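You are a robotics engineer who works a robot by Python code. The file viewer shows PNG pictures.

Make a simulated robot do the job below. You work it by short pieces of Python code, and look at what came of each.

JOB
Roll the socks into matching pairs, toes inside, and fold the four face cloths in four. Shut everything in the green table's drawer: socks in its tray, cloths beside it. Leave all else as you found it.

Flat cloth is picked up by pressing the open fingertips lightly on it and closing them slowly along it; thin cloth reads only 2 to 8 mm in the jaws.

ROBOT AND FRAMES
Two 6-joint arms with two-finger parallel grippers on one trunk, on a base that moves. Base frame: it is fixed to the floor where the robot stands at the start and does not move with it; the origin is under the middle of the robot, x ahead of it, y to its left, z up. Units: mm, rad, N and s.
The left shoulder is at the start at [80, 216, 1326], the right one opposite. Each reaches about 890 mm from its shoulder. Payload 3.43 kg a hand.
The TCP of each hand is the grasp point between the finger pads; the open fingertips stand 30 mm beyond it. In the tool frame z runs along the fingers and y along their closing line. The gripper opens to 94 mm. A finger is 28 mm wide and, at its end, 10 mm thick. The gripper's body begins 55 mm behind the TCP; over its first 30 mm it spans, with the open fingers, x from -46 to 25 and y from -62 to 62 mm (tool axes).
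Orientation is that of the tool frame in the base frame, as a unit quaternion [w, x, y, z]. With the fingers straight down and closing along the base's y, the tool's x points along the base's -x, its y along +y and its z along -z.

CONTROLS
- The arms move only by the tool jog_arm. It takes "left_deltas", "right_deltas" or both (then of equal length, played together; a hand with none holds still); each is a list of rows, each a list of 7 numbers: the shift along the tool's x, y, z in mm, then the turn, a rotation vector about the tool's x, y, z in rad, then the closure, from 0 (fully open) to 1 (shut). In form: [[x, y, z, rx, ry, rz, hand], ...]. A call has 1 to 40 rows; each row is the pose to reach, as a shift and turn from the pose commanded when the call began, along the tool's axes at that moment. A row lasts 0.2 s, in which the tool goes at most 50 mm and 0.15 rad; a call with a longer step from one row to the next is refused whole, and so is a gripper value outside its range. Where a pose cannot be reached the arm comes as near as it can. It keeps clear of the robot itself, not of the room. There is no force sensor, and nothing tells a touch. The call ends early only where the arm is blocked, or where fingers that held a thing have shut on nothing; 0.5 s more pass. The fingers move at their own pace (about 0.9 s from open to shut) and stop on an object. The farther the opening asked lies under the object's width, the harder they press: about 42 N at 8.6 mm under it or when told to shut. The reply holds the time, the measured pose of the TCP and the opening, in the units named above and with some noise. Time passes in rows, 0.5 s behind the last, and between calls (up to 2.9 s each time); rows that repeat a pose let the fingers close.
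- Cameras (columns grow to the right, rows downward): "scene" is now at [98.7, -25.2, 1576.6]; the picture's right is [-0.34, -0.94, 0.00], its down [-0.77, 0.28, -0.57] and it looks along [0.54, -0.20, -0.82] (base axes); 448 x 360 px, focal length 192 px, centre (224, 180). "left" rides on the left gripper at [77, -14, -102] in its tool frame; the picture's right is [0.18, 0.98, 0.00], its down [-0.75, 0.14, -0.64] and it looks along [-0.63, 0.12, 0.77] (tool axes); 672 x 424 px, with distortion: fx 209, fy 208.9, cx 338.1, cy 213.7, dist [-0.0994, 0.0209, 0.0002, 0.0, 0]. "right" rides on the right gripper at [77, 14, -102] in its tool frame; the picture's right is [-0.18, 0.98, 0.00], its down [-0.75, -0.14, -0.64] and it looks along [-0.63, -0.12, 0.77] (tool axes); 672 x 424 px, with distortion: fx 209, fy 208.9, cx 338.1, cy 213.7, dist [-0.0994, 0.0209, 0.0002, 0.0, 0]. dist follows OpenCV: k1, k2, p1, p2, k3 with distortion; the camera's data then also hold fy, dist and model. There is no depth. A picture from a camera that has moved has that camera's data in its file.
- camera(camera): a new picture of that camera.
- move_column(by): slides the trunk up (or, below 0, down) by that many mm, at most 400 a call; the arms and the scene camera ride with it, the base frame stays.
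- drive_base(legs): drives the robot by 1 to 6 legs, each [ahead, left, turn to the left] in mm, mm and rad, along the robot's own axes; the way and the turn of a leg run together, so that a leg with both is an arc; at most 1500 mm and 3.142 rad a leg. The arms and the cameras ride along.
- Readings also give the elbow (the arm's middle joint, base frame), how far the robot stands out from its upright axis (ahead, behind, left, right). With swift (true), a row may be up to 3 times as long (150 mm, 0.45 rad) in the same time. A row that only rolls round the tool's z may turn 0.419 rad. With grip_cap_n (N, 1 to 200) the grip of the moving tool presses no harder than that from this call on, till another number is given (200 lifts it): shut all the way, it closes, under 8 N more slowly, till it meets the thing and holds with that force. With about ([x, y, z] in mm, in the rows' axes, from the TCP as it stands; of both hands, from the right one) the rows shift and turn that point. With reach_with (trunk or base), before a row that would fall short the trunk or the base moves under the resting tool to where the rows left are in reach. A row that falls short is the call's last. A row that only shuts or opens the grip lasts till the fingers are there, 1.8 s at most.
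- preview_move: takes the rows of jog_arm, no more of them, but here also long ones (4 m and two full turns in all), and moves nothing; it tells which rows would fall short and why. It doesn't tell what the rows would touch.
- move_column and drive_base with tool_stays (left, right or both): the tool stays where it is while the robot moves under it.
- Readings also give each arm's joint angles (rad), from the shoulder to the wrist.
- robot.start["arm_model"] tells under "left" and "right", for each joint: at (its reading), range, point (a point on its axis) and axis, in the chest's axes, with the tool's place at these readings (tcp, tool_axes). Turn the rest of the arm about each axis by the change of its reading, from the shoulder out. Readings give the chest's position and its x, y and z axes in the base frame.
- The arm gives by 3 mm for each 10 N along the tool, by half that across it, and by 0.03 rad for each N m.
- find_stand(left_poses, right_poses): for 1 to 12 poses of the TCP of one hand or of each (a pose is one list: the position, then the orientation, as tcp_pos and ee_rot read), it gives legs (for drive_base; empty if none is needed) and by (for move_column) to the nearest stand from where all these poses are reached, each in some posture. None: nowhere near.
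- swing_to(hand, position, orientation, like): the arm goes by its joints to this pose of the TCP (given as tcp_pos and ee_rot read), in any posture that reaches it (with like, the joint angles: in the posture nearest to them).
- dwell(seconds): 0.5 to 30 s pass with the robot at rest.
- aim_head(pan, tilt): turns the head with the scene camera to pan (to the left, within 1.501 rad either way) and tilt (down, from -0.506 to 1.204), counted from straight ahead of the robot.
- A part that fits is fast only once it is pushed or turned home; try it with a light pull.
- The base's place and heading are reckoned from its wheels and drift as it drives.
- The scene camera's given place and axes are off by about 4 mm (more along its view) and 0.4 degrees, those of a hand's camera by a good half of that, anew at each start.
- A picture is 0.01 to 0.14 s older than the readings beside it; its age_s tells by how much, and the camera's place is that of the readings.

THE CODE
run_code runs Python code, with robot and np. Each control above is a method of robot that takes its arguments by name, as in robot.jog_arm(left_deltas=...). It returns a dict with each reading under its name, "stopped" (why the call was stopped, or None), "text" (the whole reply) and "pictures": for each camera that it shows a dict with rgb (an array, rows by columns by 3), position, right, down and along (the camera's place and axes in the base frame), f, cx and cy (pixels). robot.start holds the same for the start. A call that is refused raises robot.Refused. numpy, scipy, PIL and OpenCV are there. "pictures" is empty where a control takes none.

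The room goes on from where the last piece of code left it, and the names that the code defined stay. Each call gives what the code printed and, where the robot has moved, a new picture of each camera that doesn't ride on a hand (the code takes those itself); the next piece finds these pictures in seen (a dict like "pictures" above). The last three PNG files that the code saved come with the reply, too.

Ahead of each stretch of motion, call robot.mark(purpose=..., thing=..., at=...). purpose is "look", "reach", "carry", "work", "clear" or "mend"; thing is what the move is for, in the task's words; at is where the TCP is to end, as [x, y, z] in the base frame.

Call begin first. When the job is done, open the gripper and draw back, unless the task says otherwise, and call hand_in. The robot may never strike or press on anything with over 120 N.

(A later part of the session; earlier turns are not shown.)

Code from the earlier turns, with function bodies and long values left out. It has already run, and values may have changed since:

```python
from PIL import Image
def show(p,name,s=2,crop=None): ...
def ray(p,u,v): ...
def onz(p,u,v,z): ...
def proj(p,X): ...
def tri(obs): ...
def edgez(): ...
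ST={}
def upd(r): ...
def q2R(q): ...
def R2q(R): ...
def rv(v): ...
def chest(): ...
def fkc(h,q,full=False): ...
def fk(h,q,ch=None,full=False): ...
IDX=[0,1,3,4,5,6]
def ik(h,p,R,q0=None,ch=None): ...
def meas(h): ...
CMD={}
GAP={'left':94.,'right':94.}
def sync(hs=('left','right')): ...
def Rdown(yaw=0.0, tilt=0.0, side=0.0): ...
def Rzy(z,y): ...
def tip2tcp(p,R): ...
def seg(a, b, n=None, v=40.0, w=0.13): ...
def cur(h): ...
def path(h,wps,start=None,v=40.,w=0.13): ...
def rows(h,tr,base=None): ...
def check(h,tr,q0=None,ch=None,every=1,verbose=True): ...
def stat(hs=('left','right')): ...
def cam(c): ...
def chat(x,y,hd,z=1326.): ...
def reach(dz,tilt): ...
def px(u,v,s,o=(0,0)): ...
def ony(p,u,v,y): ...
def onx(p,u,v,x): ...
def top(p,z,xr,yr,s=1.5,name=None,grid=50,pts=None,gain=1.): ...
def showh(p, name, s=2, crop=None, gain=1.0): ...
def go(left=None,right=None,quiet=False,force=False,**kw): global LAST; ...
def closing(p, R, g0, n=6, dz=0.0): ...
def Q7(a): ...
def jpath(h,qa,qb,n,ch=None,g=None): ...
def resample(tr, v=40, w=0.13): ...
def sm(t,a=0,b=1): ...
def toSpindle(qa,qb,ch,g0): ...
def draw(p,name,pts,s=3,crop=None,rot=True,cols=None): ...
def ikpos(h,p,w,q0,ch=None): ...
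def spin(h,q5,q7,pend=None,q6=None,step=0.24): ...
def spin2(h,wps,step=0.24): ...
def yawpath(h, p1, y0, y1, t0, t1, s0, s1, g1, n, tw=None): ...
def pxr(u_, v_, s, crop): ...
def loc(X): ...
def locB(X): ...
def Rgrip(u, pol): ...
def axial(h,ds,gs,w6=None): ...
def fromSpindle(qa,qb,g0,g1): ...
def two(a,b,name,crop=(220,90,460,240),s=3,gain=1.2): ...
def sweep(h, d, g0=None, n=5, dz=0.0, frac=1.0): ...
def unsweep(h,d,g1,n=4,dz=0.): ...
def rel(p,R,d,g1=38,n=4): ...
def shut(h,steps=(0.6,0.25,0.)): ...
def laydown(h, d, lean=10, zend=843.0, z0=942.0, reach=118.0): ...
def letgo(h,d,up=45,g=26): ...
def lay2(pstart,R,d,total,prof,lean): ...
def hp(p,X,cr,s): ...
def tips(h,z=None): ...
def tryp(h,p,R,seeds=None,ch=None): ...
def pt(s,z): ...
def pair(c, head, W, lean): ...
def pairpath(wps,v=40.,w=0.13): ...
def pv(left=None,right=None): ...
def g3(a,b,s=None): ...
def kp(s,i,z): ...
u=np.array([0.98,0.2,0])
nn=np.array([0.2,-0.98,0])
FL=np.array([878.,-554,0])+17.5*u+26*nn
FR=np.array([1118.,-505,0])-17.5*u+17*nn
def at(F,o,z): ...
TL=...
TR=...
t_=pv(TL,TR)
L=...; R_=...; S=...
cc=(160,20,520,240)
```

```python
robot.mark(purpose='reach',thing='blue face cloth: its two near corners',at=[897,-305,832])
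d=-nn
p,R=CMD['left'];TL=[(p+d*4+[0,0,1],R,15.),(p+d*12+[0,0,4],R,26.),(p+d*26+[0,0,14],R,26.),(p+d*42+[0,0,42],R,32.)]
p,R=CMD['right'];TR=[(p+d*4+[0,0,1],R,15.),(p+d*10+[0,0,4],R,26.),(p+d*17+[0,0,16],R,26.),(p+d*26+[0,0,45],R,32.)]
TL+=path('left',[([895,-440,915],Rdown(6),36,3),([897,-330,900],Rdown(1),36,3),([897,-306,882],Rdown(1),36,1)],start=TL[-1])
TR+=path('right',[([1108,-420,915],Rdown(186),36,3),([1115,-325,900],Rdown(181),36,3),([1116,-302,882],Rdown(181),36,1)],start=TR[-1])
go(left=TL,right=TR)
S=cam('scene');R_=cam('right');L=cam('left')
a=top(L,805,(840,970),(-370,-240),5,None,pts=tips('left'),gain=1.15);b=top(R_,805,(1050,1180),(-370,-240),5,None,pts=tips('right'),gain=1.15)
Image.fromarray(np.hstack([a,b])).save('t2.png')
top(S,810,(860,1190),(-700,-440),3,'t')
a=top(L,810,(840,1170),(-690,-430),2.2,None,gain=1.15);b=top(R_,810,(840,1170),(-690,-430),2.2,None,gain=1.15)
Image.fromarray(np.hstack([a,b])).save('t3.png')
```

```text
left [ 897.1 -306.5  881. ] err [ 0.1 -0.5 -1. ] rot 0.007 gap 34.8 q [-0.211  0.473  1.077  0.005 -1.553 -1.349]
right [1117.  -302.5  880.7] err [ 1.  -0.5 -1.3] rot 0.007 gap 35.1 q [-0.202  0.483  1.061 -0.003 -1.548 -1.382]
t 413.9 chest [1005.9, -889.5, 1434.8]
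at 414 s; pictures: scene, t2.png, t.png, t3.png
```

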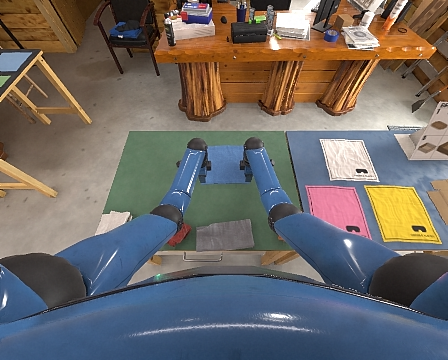

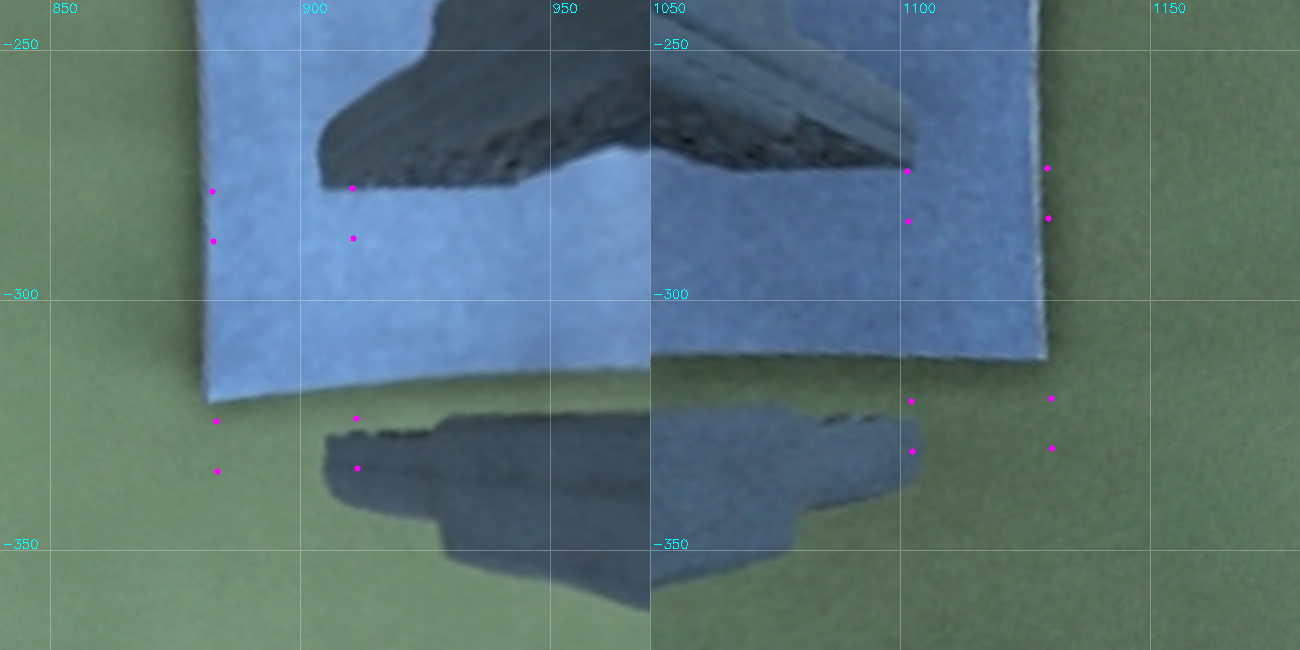

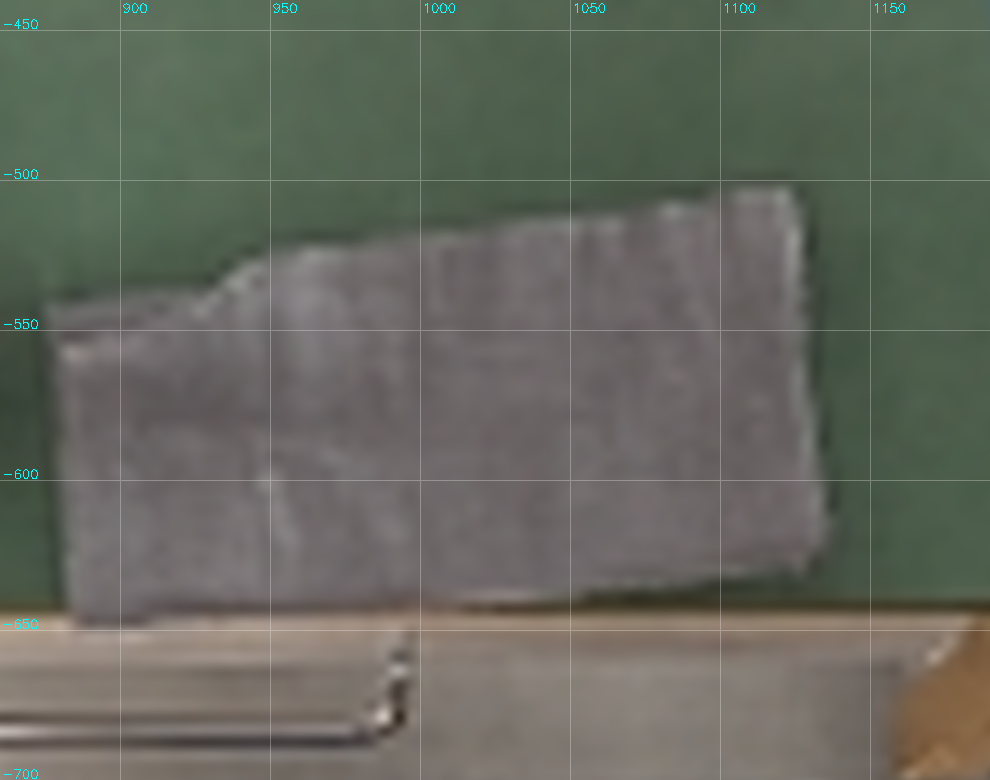

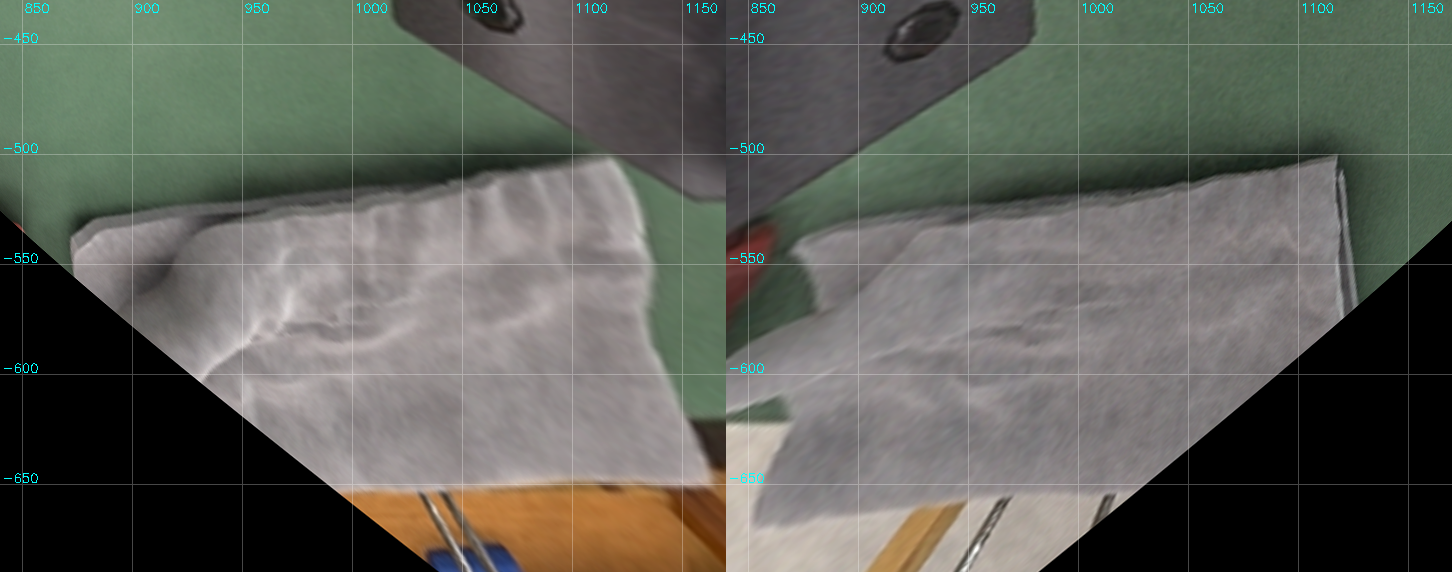

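```python
Lp=np.array([899.,-307,832]);Rp=np.array([1111.5,-300,832])
go(left=path('left',[(Lp+[0,0,14],Rdown(2.5),36,1),(Lp,None,None,1),(None,None,None,1)]),right=path('right',[(Rp+[0,0,14],Rdown(181),36,1),(Rp,None,None,1),(None,None,None,1)]))
go(left=shut('left',(0.5,0.)),right=shut('right',(0.5,0.)))
Lc=cam('left');Rc=cam('right');two(Lc,Rc,'h')
W=np.linalg.norm((Rp-Lp)[:2]);print(W)
```

```text
left [ 899.9 -306.8  833.3] err [0.9 0.2 1.3] rot 0.009 gap 35.1 q [-0.216  0.518  0.846  0.003 -1.36  -1.318]
right [1112.6 -300.   833.2] err [1.1 0.  1.2] rot 0.009 gap 35.1 q [-0.209  0.545  0.801 -0.005 -1.342 -1.374]
t 414.8 chest [1006.0, -891.3, 1435.0]
left [ 900.1 -306.3  833.4] err [1.1 0.7 1.4] rot 0.007 gap 5.4 q [-0.216  0.517  0.852  0.005 -1.365 -1.316]
right [1112.3 -298.6  833. ] err [0.8 1.4 1. ] rot 0.004 gap 4.2 q [-0.208  0.55   0.792  0.    -1.346 -1.375]
t 424.9 chest [1005.9, -889.9, 1434.9]
212.6152628575851
at 425 s; pictures: scene, h.png
```

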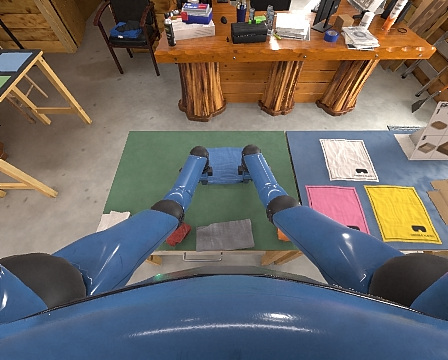

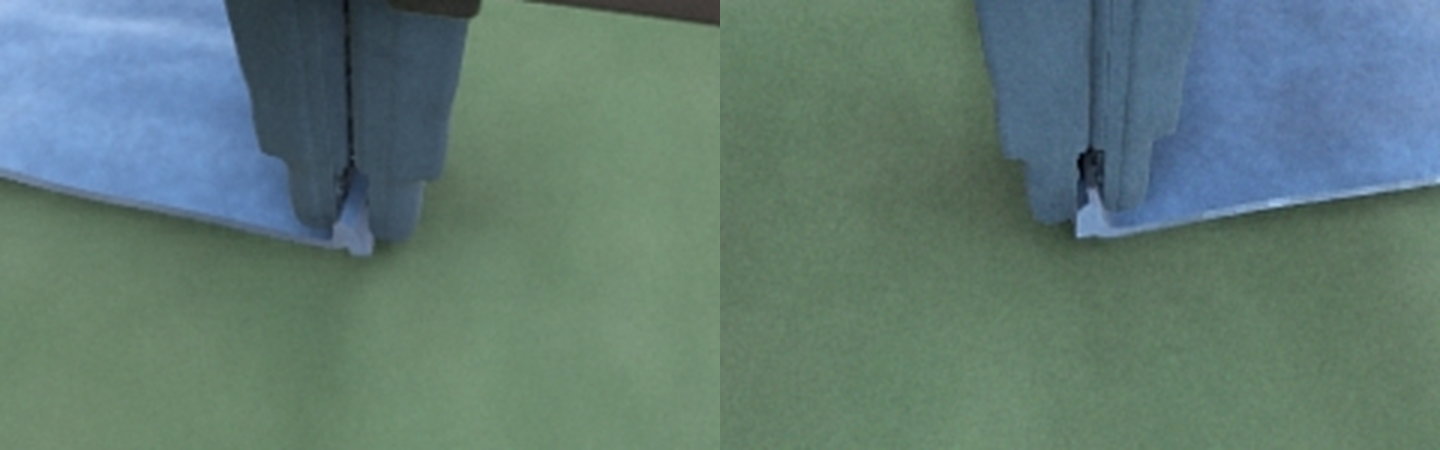

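```python
robot.mark(purpose='work',thing='blue face cloth: fold in half',at=[1012,-385,845])
wp=[([1005.5,-312,862],1.9,W,0,1),([1006.5,-345,893],1.9,W,0,1),([1008,-385,915],1.9,W,0,1),([1009.5,-428,930],1.9,W,0,1),([1011,-472,940],1.9,W,0,1),([1012,-515,945],1.9,W,0,1),([1013,-548,946],1.9,W,0,1)]
TL,TR=pairpath(wp);t_=pv(TL,TR);print(t_)
if 'every row' in t_:
    go(left=TL,right=TR)
    S=cam('scene');R_=cam('right');L=cam('left')
    a=top(L,805,(840,1170),(-580,-320),2.2,None,gain=1.15);b=top(R_,805,(840,1170),(-580,-320),2.2,None,gain=1.15)
    Image.fromarray(np.hstack([a,b])).save('t2.png')
    two(L,R_,'h',crop=(130,0,550,300),s=1.8)
```

```text
every row is in reach
left [ 906.4 -551.9  945.4] err [-0.4 -0.4 -0.6] rot 0.010 gap 5.4 q [-0.421 -0.175  2.112  0.009 -1.937 -1.115]
right [1119.4 -544.8  945.2] err [ 0.2 -0.3 -0.8] rot 0.004 gap 4.2 q [-0.367 -0.176  2.112  0.    -1.937 -1.232]
t 427.5 chest [1005.9, -888.8, 1434.8]
at 428 s; pictures: scene, t2.png, h.png
```

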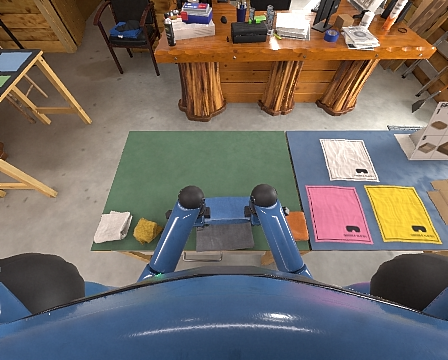

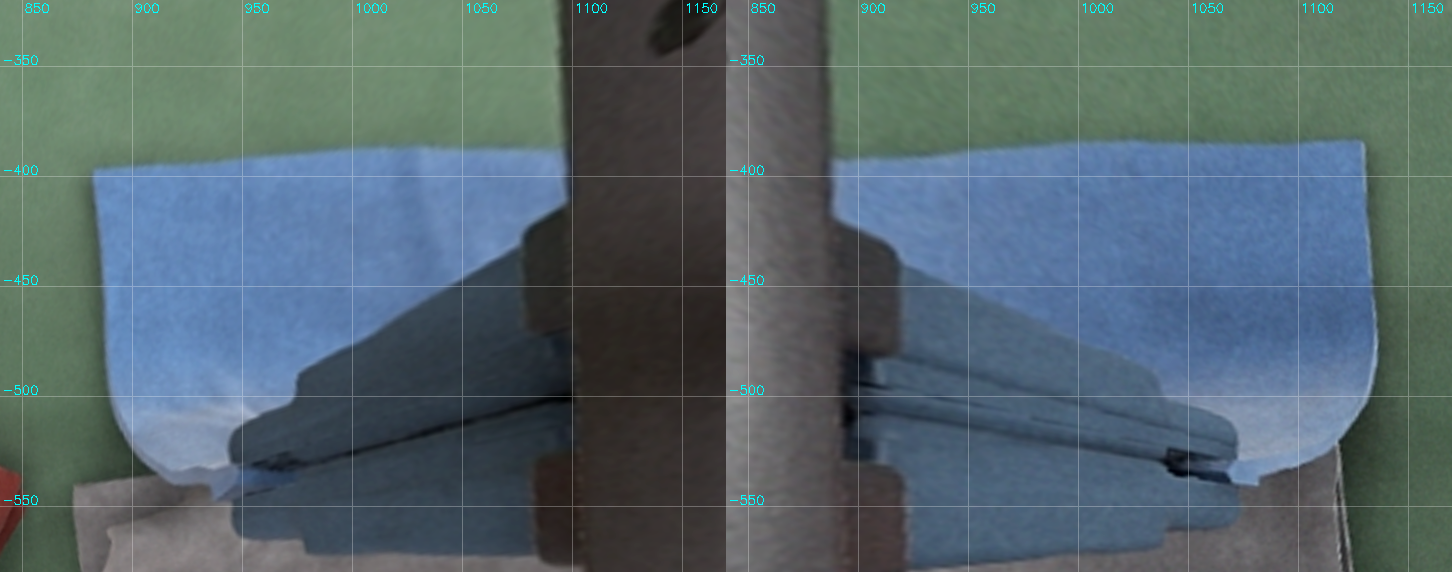

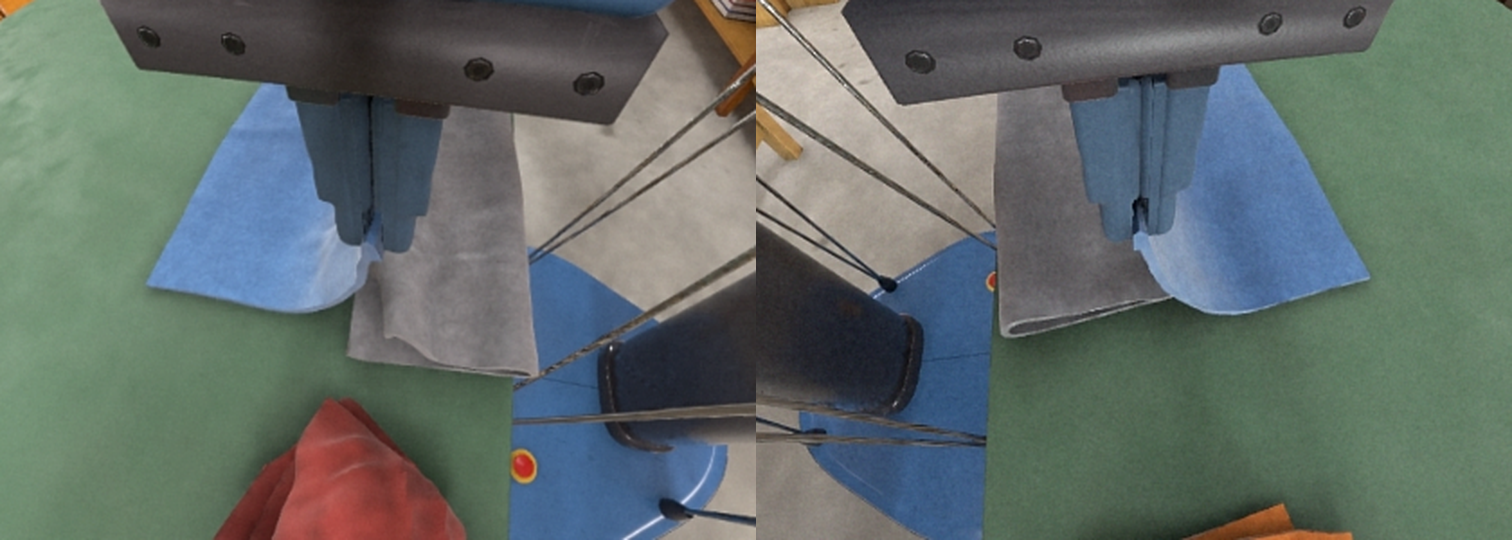

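```python
u=np.array([0.9986,0.0526,0]);nn=np.array([0.0526,-0.9986,0])
C=np.array([1005.5,-390.5,0])+26*nn
wp=[(at(C,o,z),hd,W,l,1) for o,z,hd,l in((103,938,2.2,0),(76,924,2.6,-2),(50,906,3,-4),(27,884,3,-6),(9,862,3,-8),(0,845,3,-8))]
TL,TR=pairpath(wp);t_=pv(TL,TR);print(t_)
if 'every row' in t_:
    go(left=TL,right=TR)
    S=cam('scene');R_=cam('right');L=cam('left')
    two(L,R_,'h',crop=(160,20,520,240),s=2.1)
    top(S,810,(850,1180),(-600,-340),3,'t')
```

```text
every row is in reach
left [ 902.  -421.7  844.3] err [ 1.3  0.3 -0.7] rot 0.005 gap 5.4 q [-0.26   0.216  1.339  0.045 -1.689 -1.262]
right [1113.8 -410.4  843.4] err [ 0.8  0.5 -1.6] rot 0.006 gap 3.9 q [-0.248  0.244  1.3    0.026 -1.679 -1.367]
t 429.8 chest [1005.9, -889.2, 1434.8]
at 430 s; pictures: scene, h.png, t.png
```

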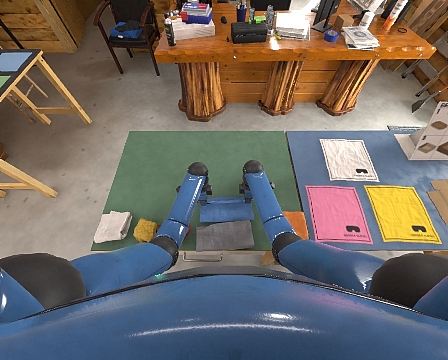

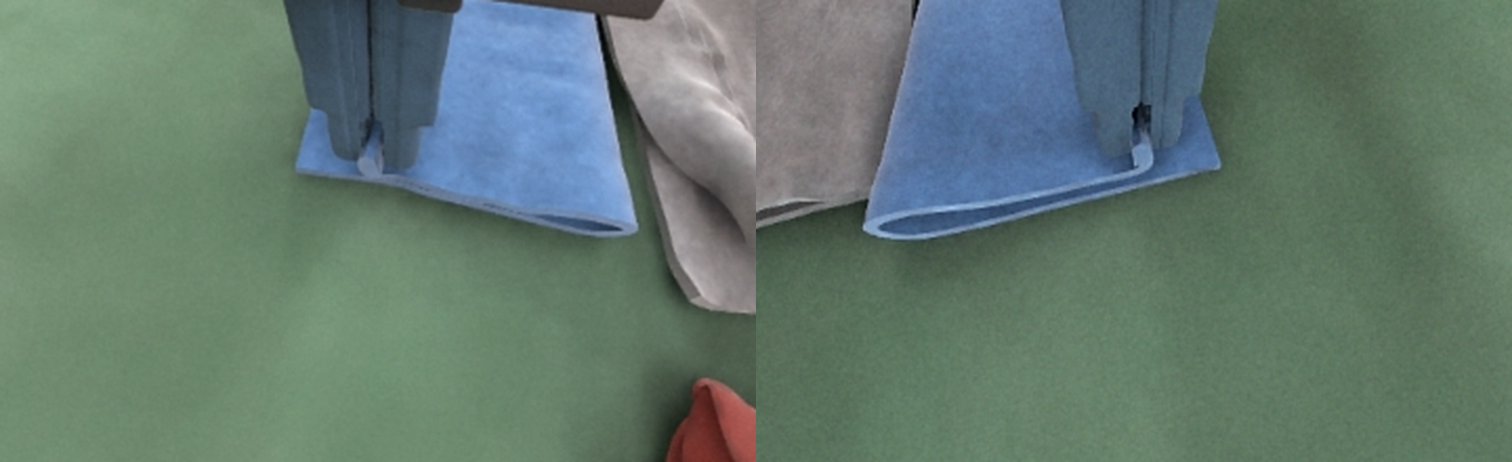

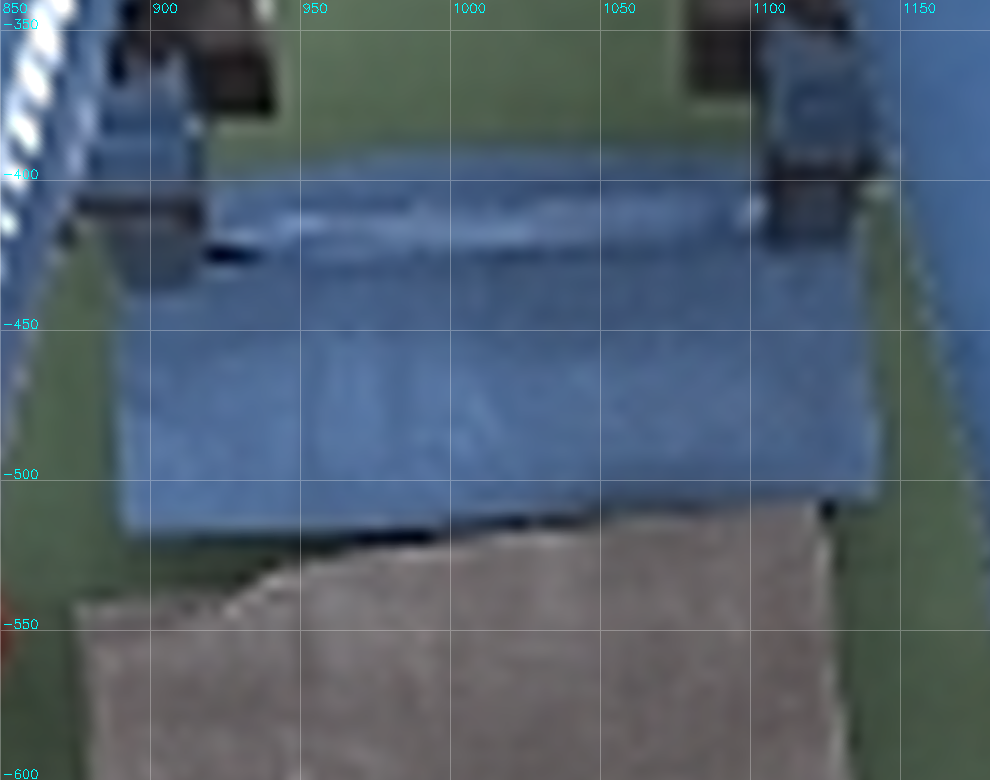

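```python
robot.mark(purpose='reach',thing='blue face cloth: middle of the strip, for the second fold',at=[1010,-452,834])
d=-nn
def rel(h):
    p,R=CMD[h];return [(p+d*4+[0,0,1],R,15.),(p+d*12+[0,0,2],R,26.),(p+d*28+[0,0,4],R,26.),(p+d*42+[0,0,14],R,28.),(p+d*46+[0,0,45],R,34.)]
TL=rel('left');TR=rel('right')
TL+=path('left',[([830,-420,935],Rdown(15),36),([770,-480,960],Rdown(25),36)],start=TL[-1])
TR+=path('right',[([1085,-385,915],Rdown(155),45),([1030,-438,910],Rdown(108),52),([1010,-452,882],Rdown(93),52)],start=TR[-1],w=0.145)
print(pv(TL,TR))
go(left=TL,right=TR)
S=cam('scene');R_=cam('right');L=cam('left')
top(S,810,(850,1180),(-680,-340),3,'t')
top(R_,810,(850,1180),(-600,-340),3,'t2',pts=tips('right'))
```

```text
every row is in reach
left [ 770.2 -479.2  958.5] err [ 0.2  0.8 -1.5] rot 0.005 gap 34.5 q [ 0.058 -0.033  2.012  0.    -1.981 -1.201]
right [1010.3 -451.5  880.6] err [ 0.3  0.5 -1.4] rot 0.010 gap 53.1 q [-0.534  0.166  1.529 -0.005 -1.7    0.483]
t 433.7 chest [1005.7, -889.2, 1434.8]
at 434 s; pictures: scene, t.png, t2.png
```

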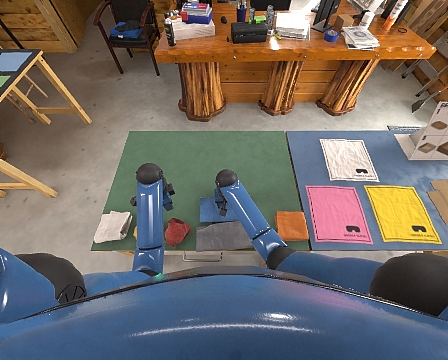

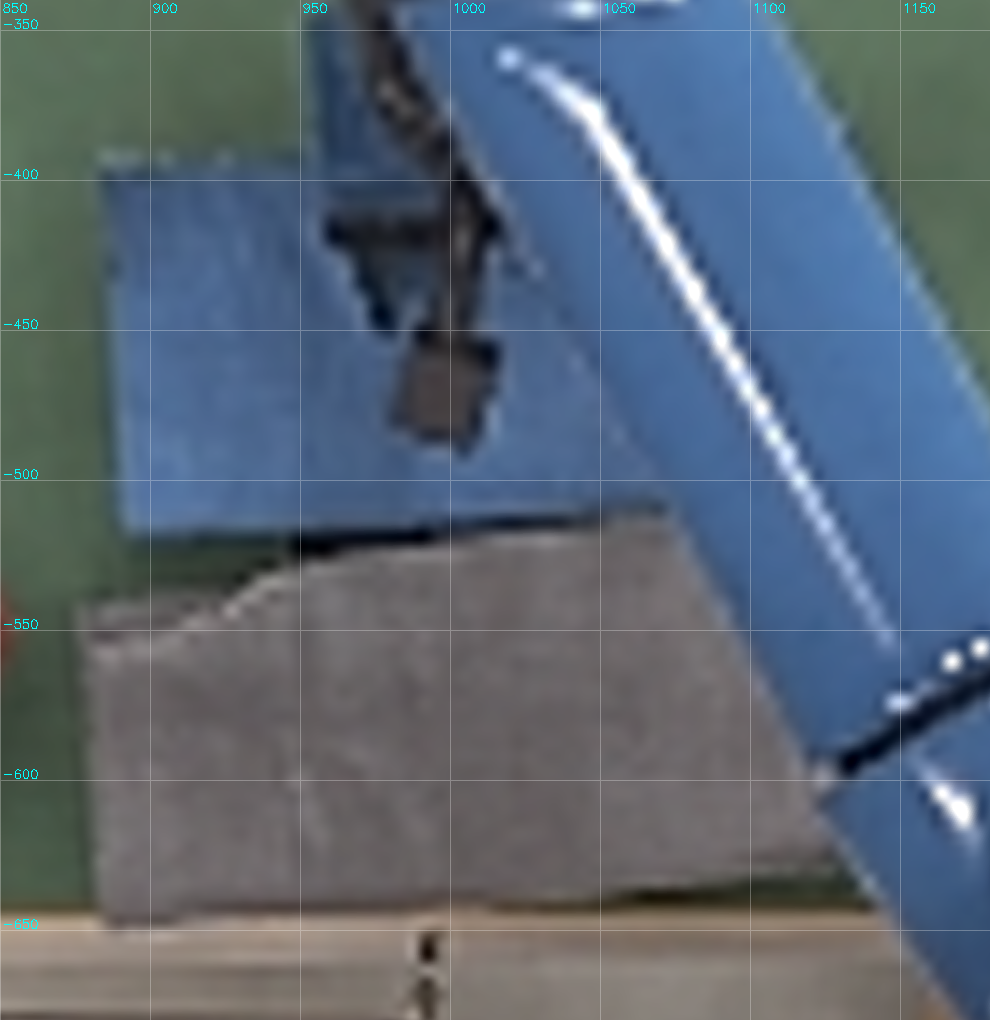

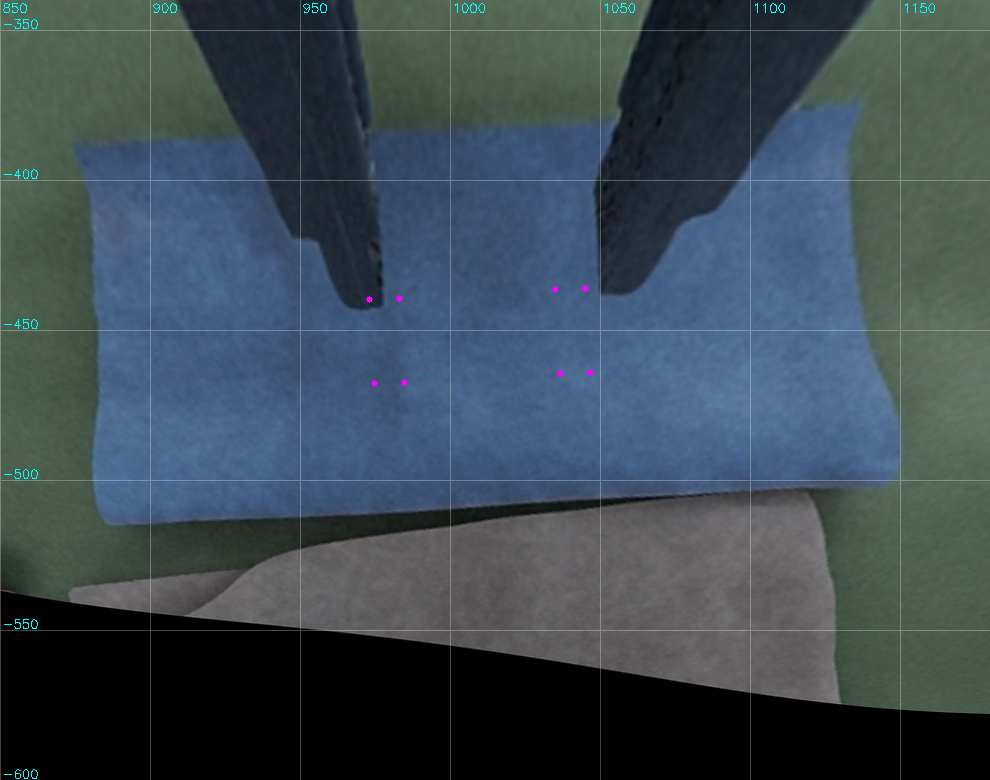

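```python
go(right=path('right',[([1009,-451,850],None,52,1),([1009,-451,834],None,52,1),(None,None,None,1)]))
go(right=shut('right',(0.5,0.)))
robot.mark(purpose='work',thing='blue face cloth: fold in four',at=[1130,-430,968])
T=path('right',[([1009,-450,870],None,0,1),([1018,-445,915],None,0,1),([1050,-436,952],Rdown(92),0),([1130,-430,968],Rdown(90),0)])
go(right=T)
S=cam('scene');R_=cam('right');L=cam('left')
showh(R_,'h',3,(180,0,500,240),1.15)
top(S,810,(850,1180),(-680,-340),3,'t')
```

```text
right [1008.8 -450.2  836. ] err [-0.2  0.8  2. ] rot 0.006 gap 50.1 q [-0.534  0.18   1.368 -0.003 -1.552  0.482]
t 434.9 chest [1006.0, -890.0, 1434.9]
right [1009.2 -449.6  836.7] err [0.2 1.4 2.7] rot 0.007 gap 9.6 q [-0.532  0.18   1.37  -0.005 -1.553  0.487]
t 437.4 chest [1005.9, -890.1, 1434.9]
right [1130.8 -429.3  966.2] err [ 0.8  0.7 -1.8] rot 0.009 gap 8.7 q [-0.237  0.131  1.845 -0.009 -1.979  0.232]
t 439.3 chest [1006.3, -888.7, 1434.8]
at 441 s; pictures: scene, h.png, t.png
```

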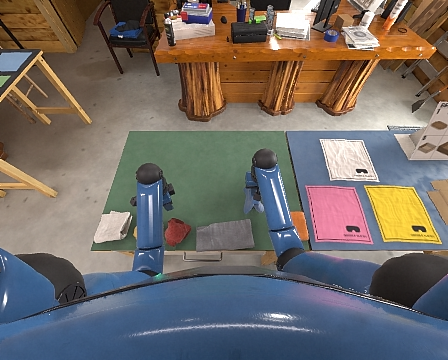

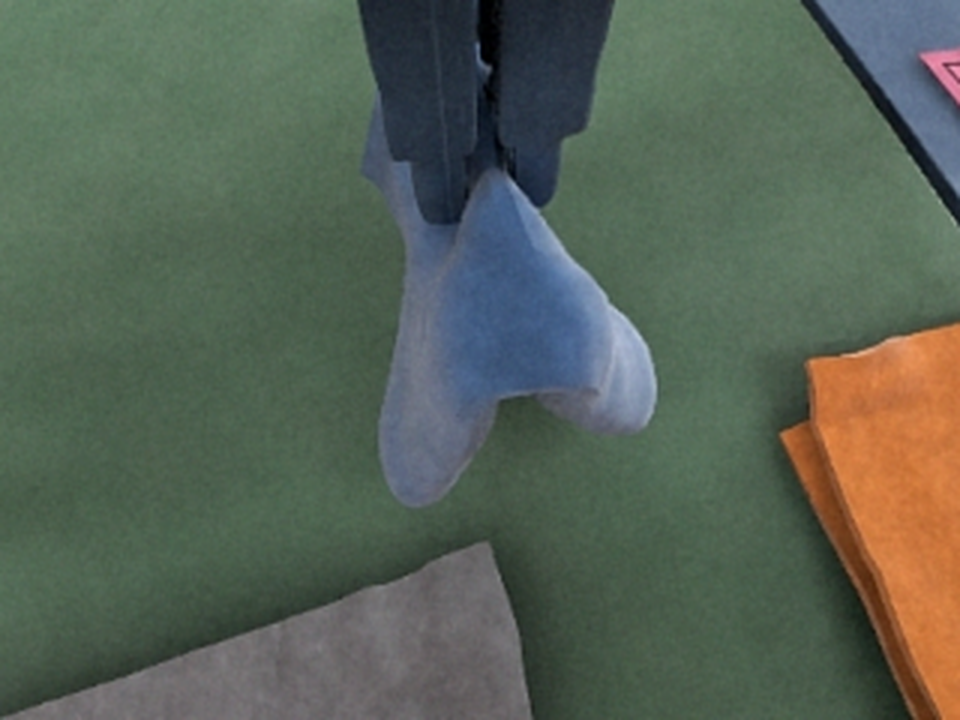

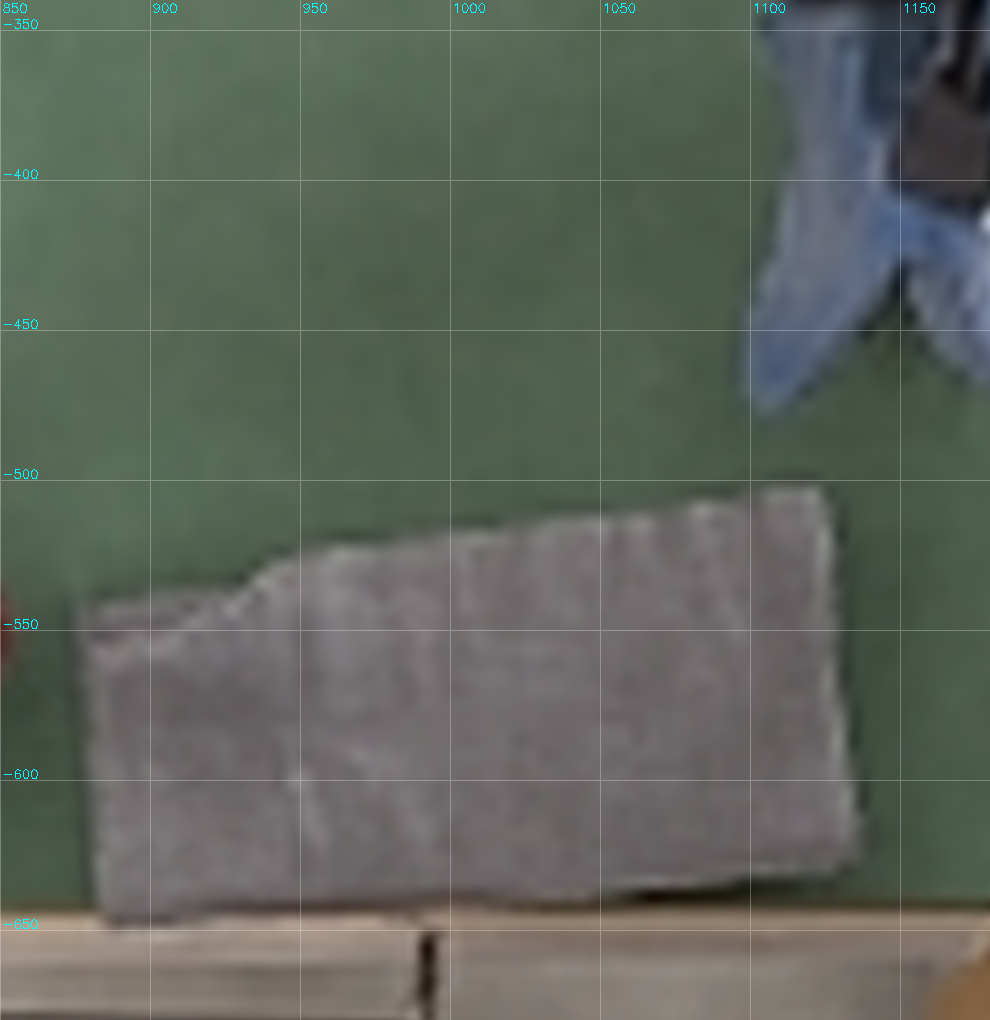

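```python
uvs=proj(S,np.array([1106,-476,810.]))
print('low tip',tri([(S,*uvs),(R_,*pxr(417,503,3,(180,0,500,240)))]))
# handle poses relative to the robot as it stands (base 249 mm nearer than it will be)
cy0=-887
for th in(30,40):
  for hx in(850,880,905):
    out=[]
    q=np.array(ST['left_joint angles'],float)
    for r_ in(400,340,280,240,210,180):
        R=Rdown(0,0,th);p=np.array([hx,cy0+78+r_,672.])-R[:,2]*12
        q,e=ik('left',p,R,q);out.append((r_,round(e),q[IDX].round(1).tolist()))
    print(th,hx,out[0],out[2],out[4],out[5])
```

```text
low tip (array([1100.6, -485.8,  840.8]), [2.4, 2.4])
30 850 (400, 0, [-0.2, 0.1, 0.9, -0.2, -0.4, -1.2]) (280, 0, [-0.3, -0.3, 1.2, -0.4, -0.5, -1.0]) (210, 0, [-0.5, -0.4, 1.3, -0.6, -0.5, -0.6]) (180, 0, [-0.7, -0.5, 1.3, -0.7, -0.6, -0.4])
30 880 (400, 0, [-0.3, 0.1, 0.8, -0.3, -0.5, -1.0]) (280, 0, [-0.5, -0.2, 1.2, -0.5, -0.5, -0.7]) (210, 0, [-0.7, -0.4, 1.3, -0.6, -0.6, -0.4]) (180, 0, [-0.9, -0.4, 1.3, -0.7, -0.7, -0.2])
30 905 (400, 0, [-0.4, 0.1, 0.8, -0.4, -0.5, -0.9]) (280, 0, [-0.6, -0.2, 1.2, -0.5, -0.6, -0.6]) (210, 0, [-0.8, -0.3, 1.3, -0.6, -0.7, -0.3]) (180, 0, [-1.0, -0.4, 1.3, -0.7, -0.7, -0.1])
40 850 (400, 0, [-0.2, 0.0, 0.8, -0.7, -0.2, -0.7]) (280, 0, [-0.4, -0.3, 1.1, -0.9, -0.3, -0.3]) (210, 0, [-0.7, -0.4, 1.2, -1.1, -0.5, 0.1]) (180, 0, [-1.0, -0.4, 1.2, -1.1, -0.6, 0.3])
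40 880 (400, 0, [-0.3, 0.1, 0.8, -0.9, -0.3, -0.5]) (280, 0, [-0.6, -0.2, 1.1, -1.0, -0.4, -0.2]) (210, 0, [-0.9, -0.4, 1.2, -1.1, -0.6, 0.2]) (180, 0, [-1.1, -0.4, 1.2, -1.0, -0.8, 0.3])
40 905 (400, 0, [-0.4, 0.1, 0.7, -1.0, -0.3, -0.3]) (280, 0, [-0.7, -0.2, 1.1, -1.0, -0.5, -0.1]) (210, 0, [-1.0, -0.3, 1.1, -1.0, -0.7, 0.2]) (180, 0, [-1.2, -0.3, 1.2, -1.0, -0.8, 0.3])
at 441 s; pictures: none, as the robot has not moved
```

```python
S_near=S
robot.mark(purpose='reach',thing="green table's drawer handle",at=[880,-672,682])
r=upd(robot.drive_base(legs=[[-240,0,0]]));sync();print(r['stopped'],ST['robot x, y, heading']);stat()
GAP['right']=0.
S=cam('scene');L=cam('left');R_=cam('right')
show(S,'s',6,(130,130,310,250))
showh(L,'h',2,None,1.15)
```

```text
None [1005.7, -1130.1, 1.573]
left [ 771.9 -714.7  957.1] err [0. 0. 0.] rot 0.000 gap 34.5 q [ 0.058 -0.033  2.012  0.    -1.981 -1.201]
right [1132.1 -666.   964.9] err [0. 0. 0.] rot 0.000 gap 8.7 q [-0.234  0.131  1.847 -0.003 -1.979  0.239]
t 443.8 chest [1005.9, -1123.5, 1434.8]
at 445 s; pictures: scene, s.png, h.png
```

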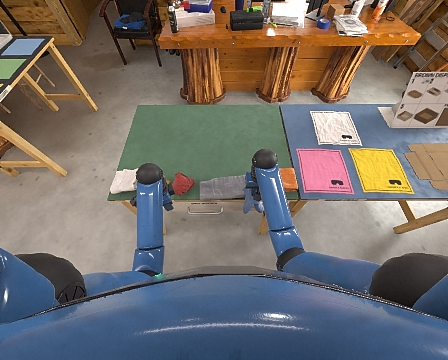

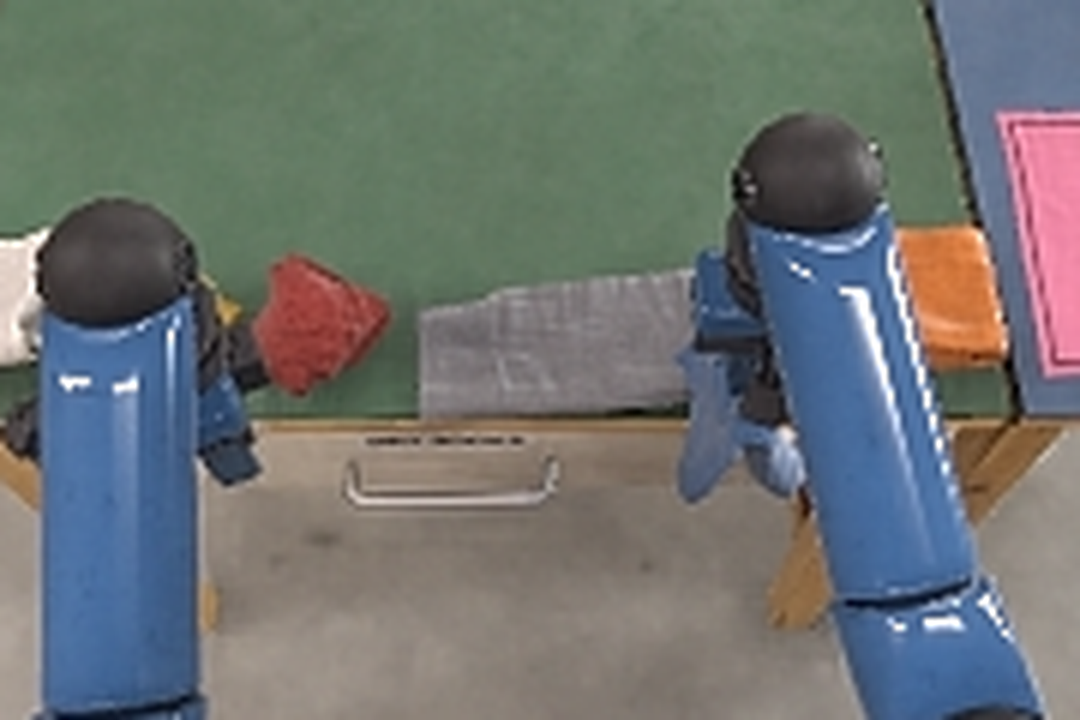

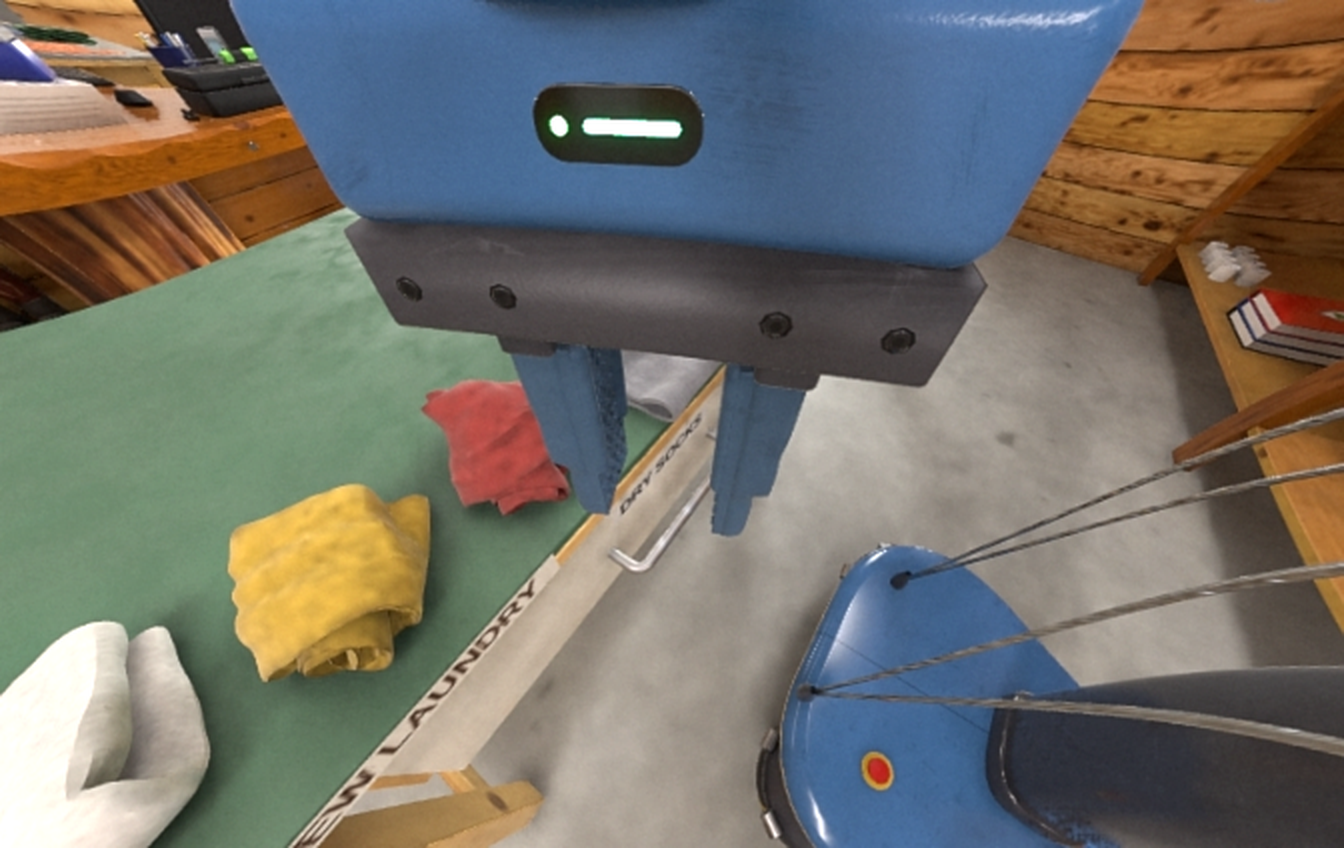

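```python
stat(); sync(); stat(); GAP['right']=0.
c_l=(290,120,400,220)
showh(L,'h',8,c_l,1.15);show(S,'s',16,(180,195,230,220))
full=(0,0,672,424)
print('corner',tri([(L,*pxr(640,568,2,full)),(S,*px(354,499,6,(130,130)))]))
print('root',tri([(L,*pxr(614,552,2,full)),(S,*px(352,460,6,(130,130)))]))
```

```text
left [ 771.9 -714.7  957.1] err [0. 0. 0.] rot 0.000 gap 34.5 q [ 0.058 -0.033  2.012  0.    -1.981 -1.201]
right [1132.1 -666.   964.9] err [0. 0. 0.] rot 0.000 gap 8.7 q [-0.234  0.131  1.847 -0.003 -1.979  0.239]
t 443.8 chest [1005.9, -1123.5, 1434.8]
left [ 771.9 -714.7  957.1] err [0. 0. 0.] rot 0.000 gap 34.5 q [ 0.058 -0.033  2.012  0.    -1.981 -1.201]
right [1132.1 -666.   964.9] err [0. 0. 0.] rot 0.000 gap 8.7 q [-0.234  0.131  1.847 -0.003 -1.979  0.239]
t 443.8 chest [1005.9, -1123.5, 1434.8]
corner (array([ 810.9, -662.3,  669.5]), [0.5, 0.5])
root (array([ 807.2, -631.8,  679.4]), [3.0, 3.0])
at 445 s; pictures: h.png, s.png
```

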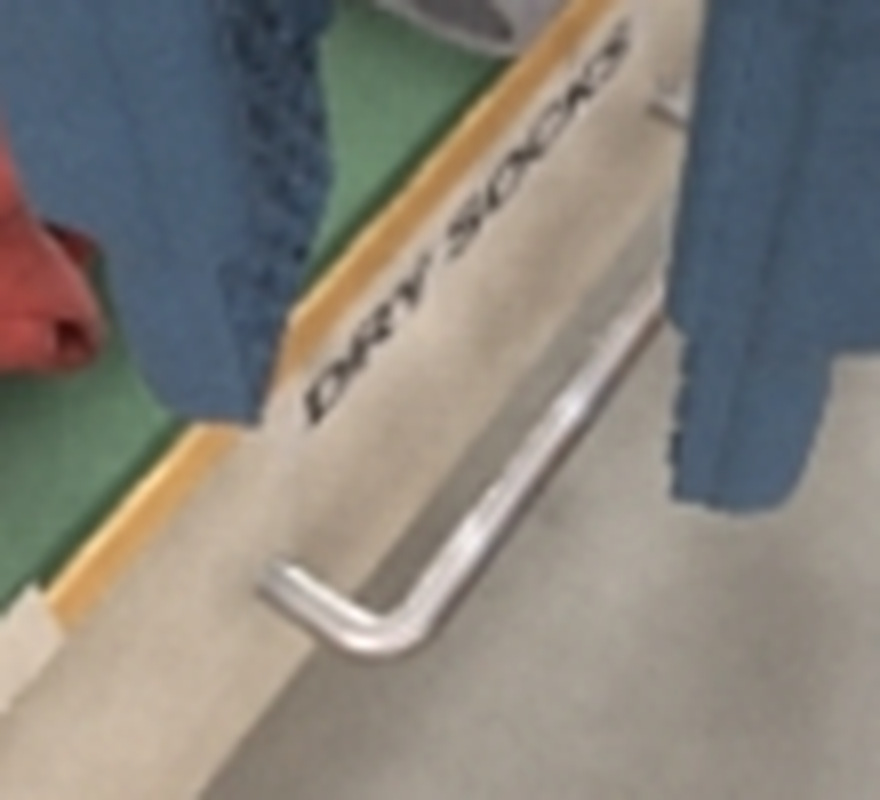

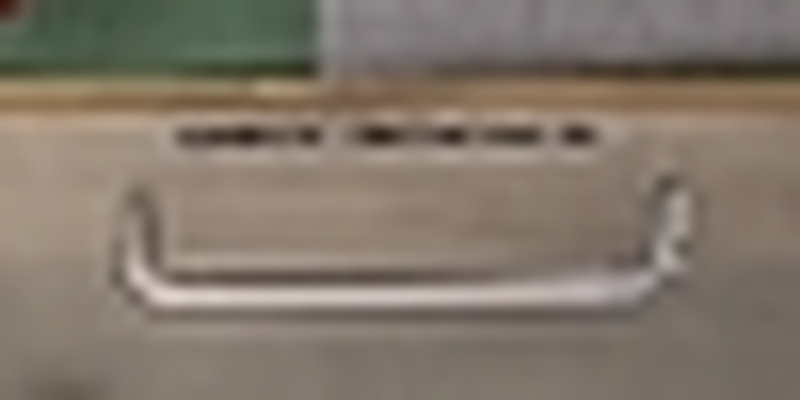

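```python
print(S['position'],S_near['position'])
r=robot.camera(camera='left');print({k:v for k,v in r.items() if k not in('pictures',)})
for h,p_,off in(('left',L,[77,-14,-102]),('right',R_,[77,14,-102])):
    p,R=CMD[h];print(h,(np.array(p_['position'])-R@np.array(off,float)).round(1),p)
def planeline(obs):
    # bar parallel to x: each picture gives a plane; meet them at the given x
    A=[];b=[]
    for p_,uv1,uv2 in obs:
        o,d1=ray(p_,*uv1);o,d2=ray(p_,*uv2);n_=np.cross(d1,d2);n_/=np.linalg.norm(n_);A.append(n_);b.append(n_@o)
    A=np.array(A);b=np.array(b)
    return [np.r_[x,np.linalg.lstsq(A[:,1:],b-A[:,0]*x,rcond=None)[0]].round(1) for x in(830,880,950)]
print(planeline([(L,pxr(425,612,8,c_l),pxr(650,312,8,c_l)),(S,px(190,296,16,(180,195)),px(610,290,16,(180,195)))]))
```

```text
[ 1006.  -1034.3  1679.3] [1005.6 -791.8 1679.1]
{'stopped': None, 'text': 'taken', 'taken': ''}
left [ 772.7 -720.4  957.9] [ 771.9 -714.7  957.1]
right [1131.2 -670.2  966.7] [1132.1 -666.   964.9]
[array([ 830. , -666.7,  675.6]), array([ 880. , -668.3,  682. ]), array([ 950. , -670.6,  691.1])]
at 445 s; pictures: none, as the robot has not moved
```

```python
r=upd(robot.dwell(seconds=0.5));sync();GAP['right']=0.;stat()
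RH=Rdown(0,0,32);BAR=np.array([885.,-667,674])
def hpz(back): return BAR-RH[:,2]*back
T=path('left',[([820,-735,870],Rdown(10,0,14),34),([872,-722,775],Rdown(1,0,30),32),(hpz(52),RH,32)])
check('left',T);t_=pv(T);print(t_)
if 'every row' in t_:
    go(left=T)
    Lh=cam('left');showh(Lh,'h',4,(200,40,480,250),1.2)
```

```text
left [ 771.9 -717.9  958.5] err [0. 0. 0.] rot 0.000 gap 34.5 q [ 0.058 -0.033  2.012  0.    -1.981 -1.201]
right [1132.1 -669.1  966.5] err [0. 0. 0.] rot 0.000 gap 8.7 q [-0.234  0.131  1.847 -0.003 -1.977  0.239]
t 445.2 chest [1005.9, -1128.2, 1434.8]
left n 8 maxerr 0.0 at 5 min [-0.37 -0.27  1.2  -0.35 -1.81 -1.25] max [-0.01 -0.11  2.   -0.02 -0.59 -0.96] end [-0.37 -0.11  1.2  -0.35 -0.59 -0.96] maxstep 0.21
every row is in reach
left [ 885.4 -694.3  718.9] err [0.4 0.3 0.8] rot 0.005 gap 31.5 q [-0.37  -0.106  1.204 -0.347 -0.604 -0.963]
t 447.5 chest [1005.8, -1128.9, 1434.8]
at 448 s; pictures: scene, h.png
```

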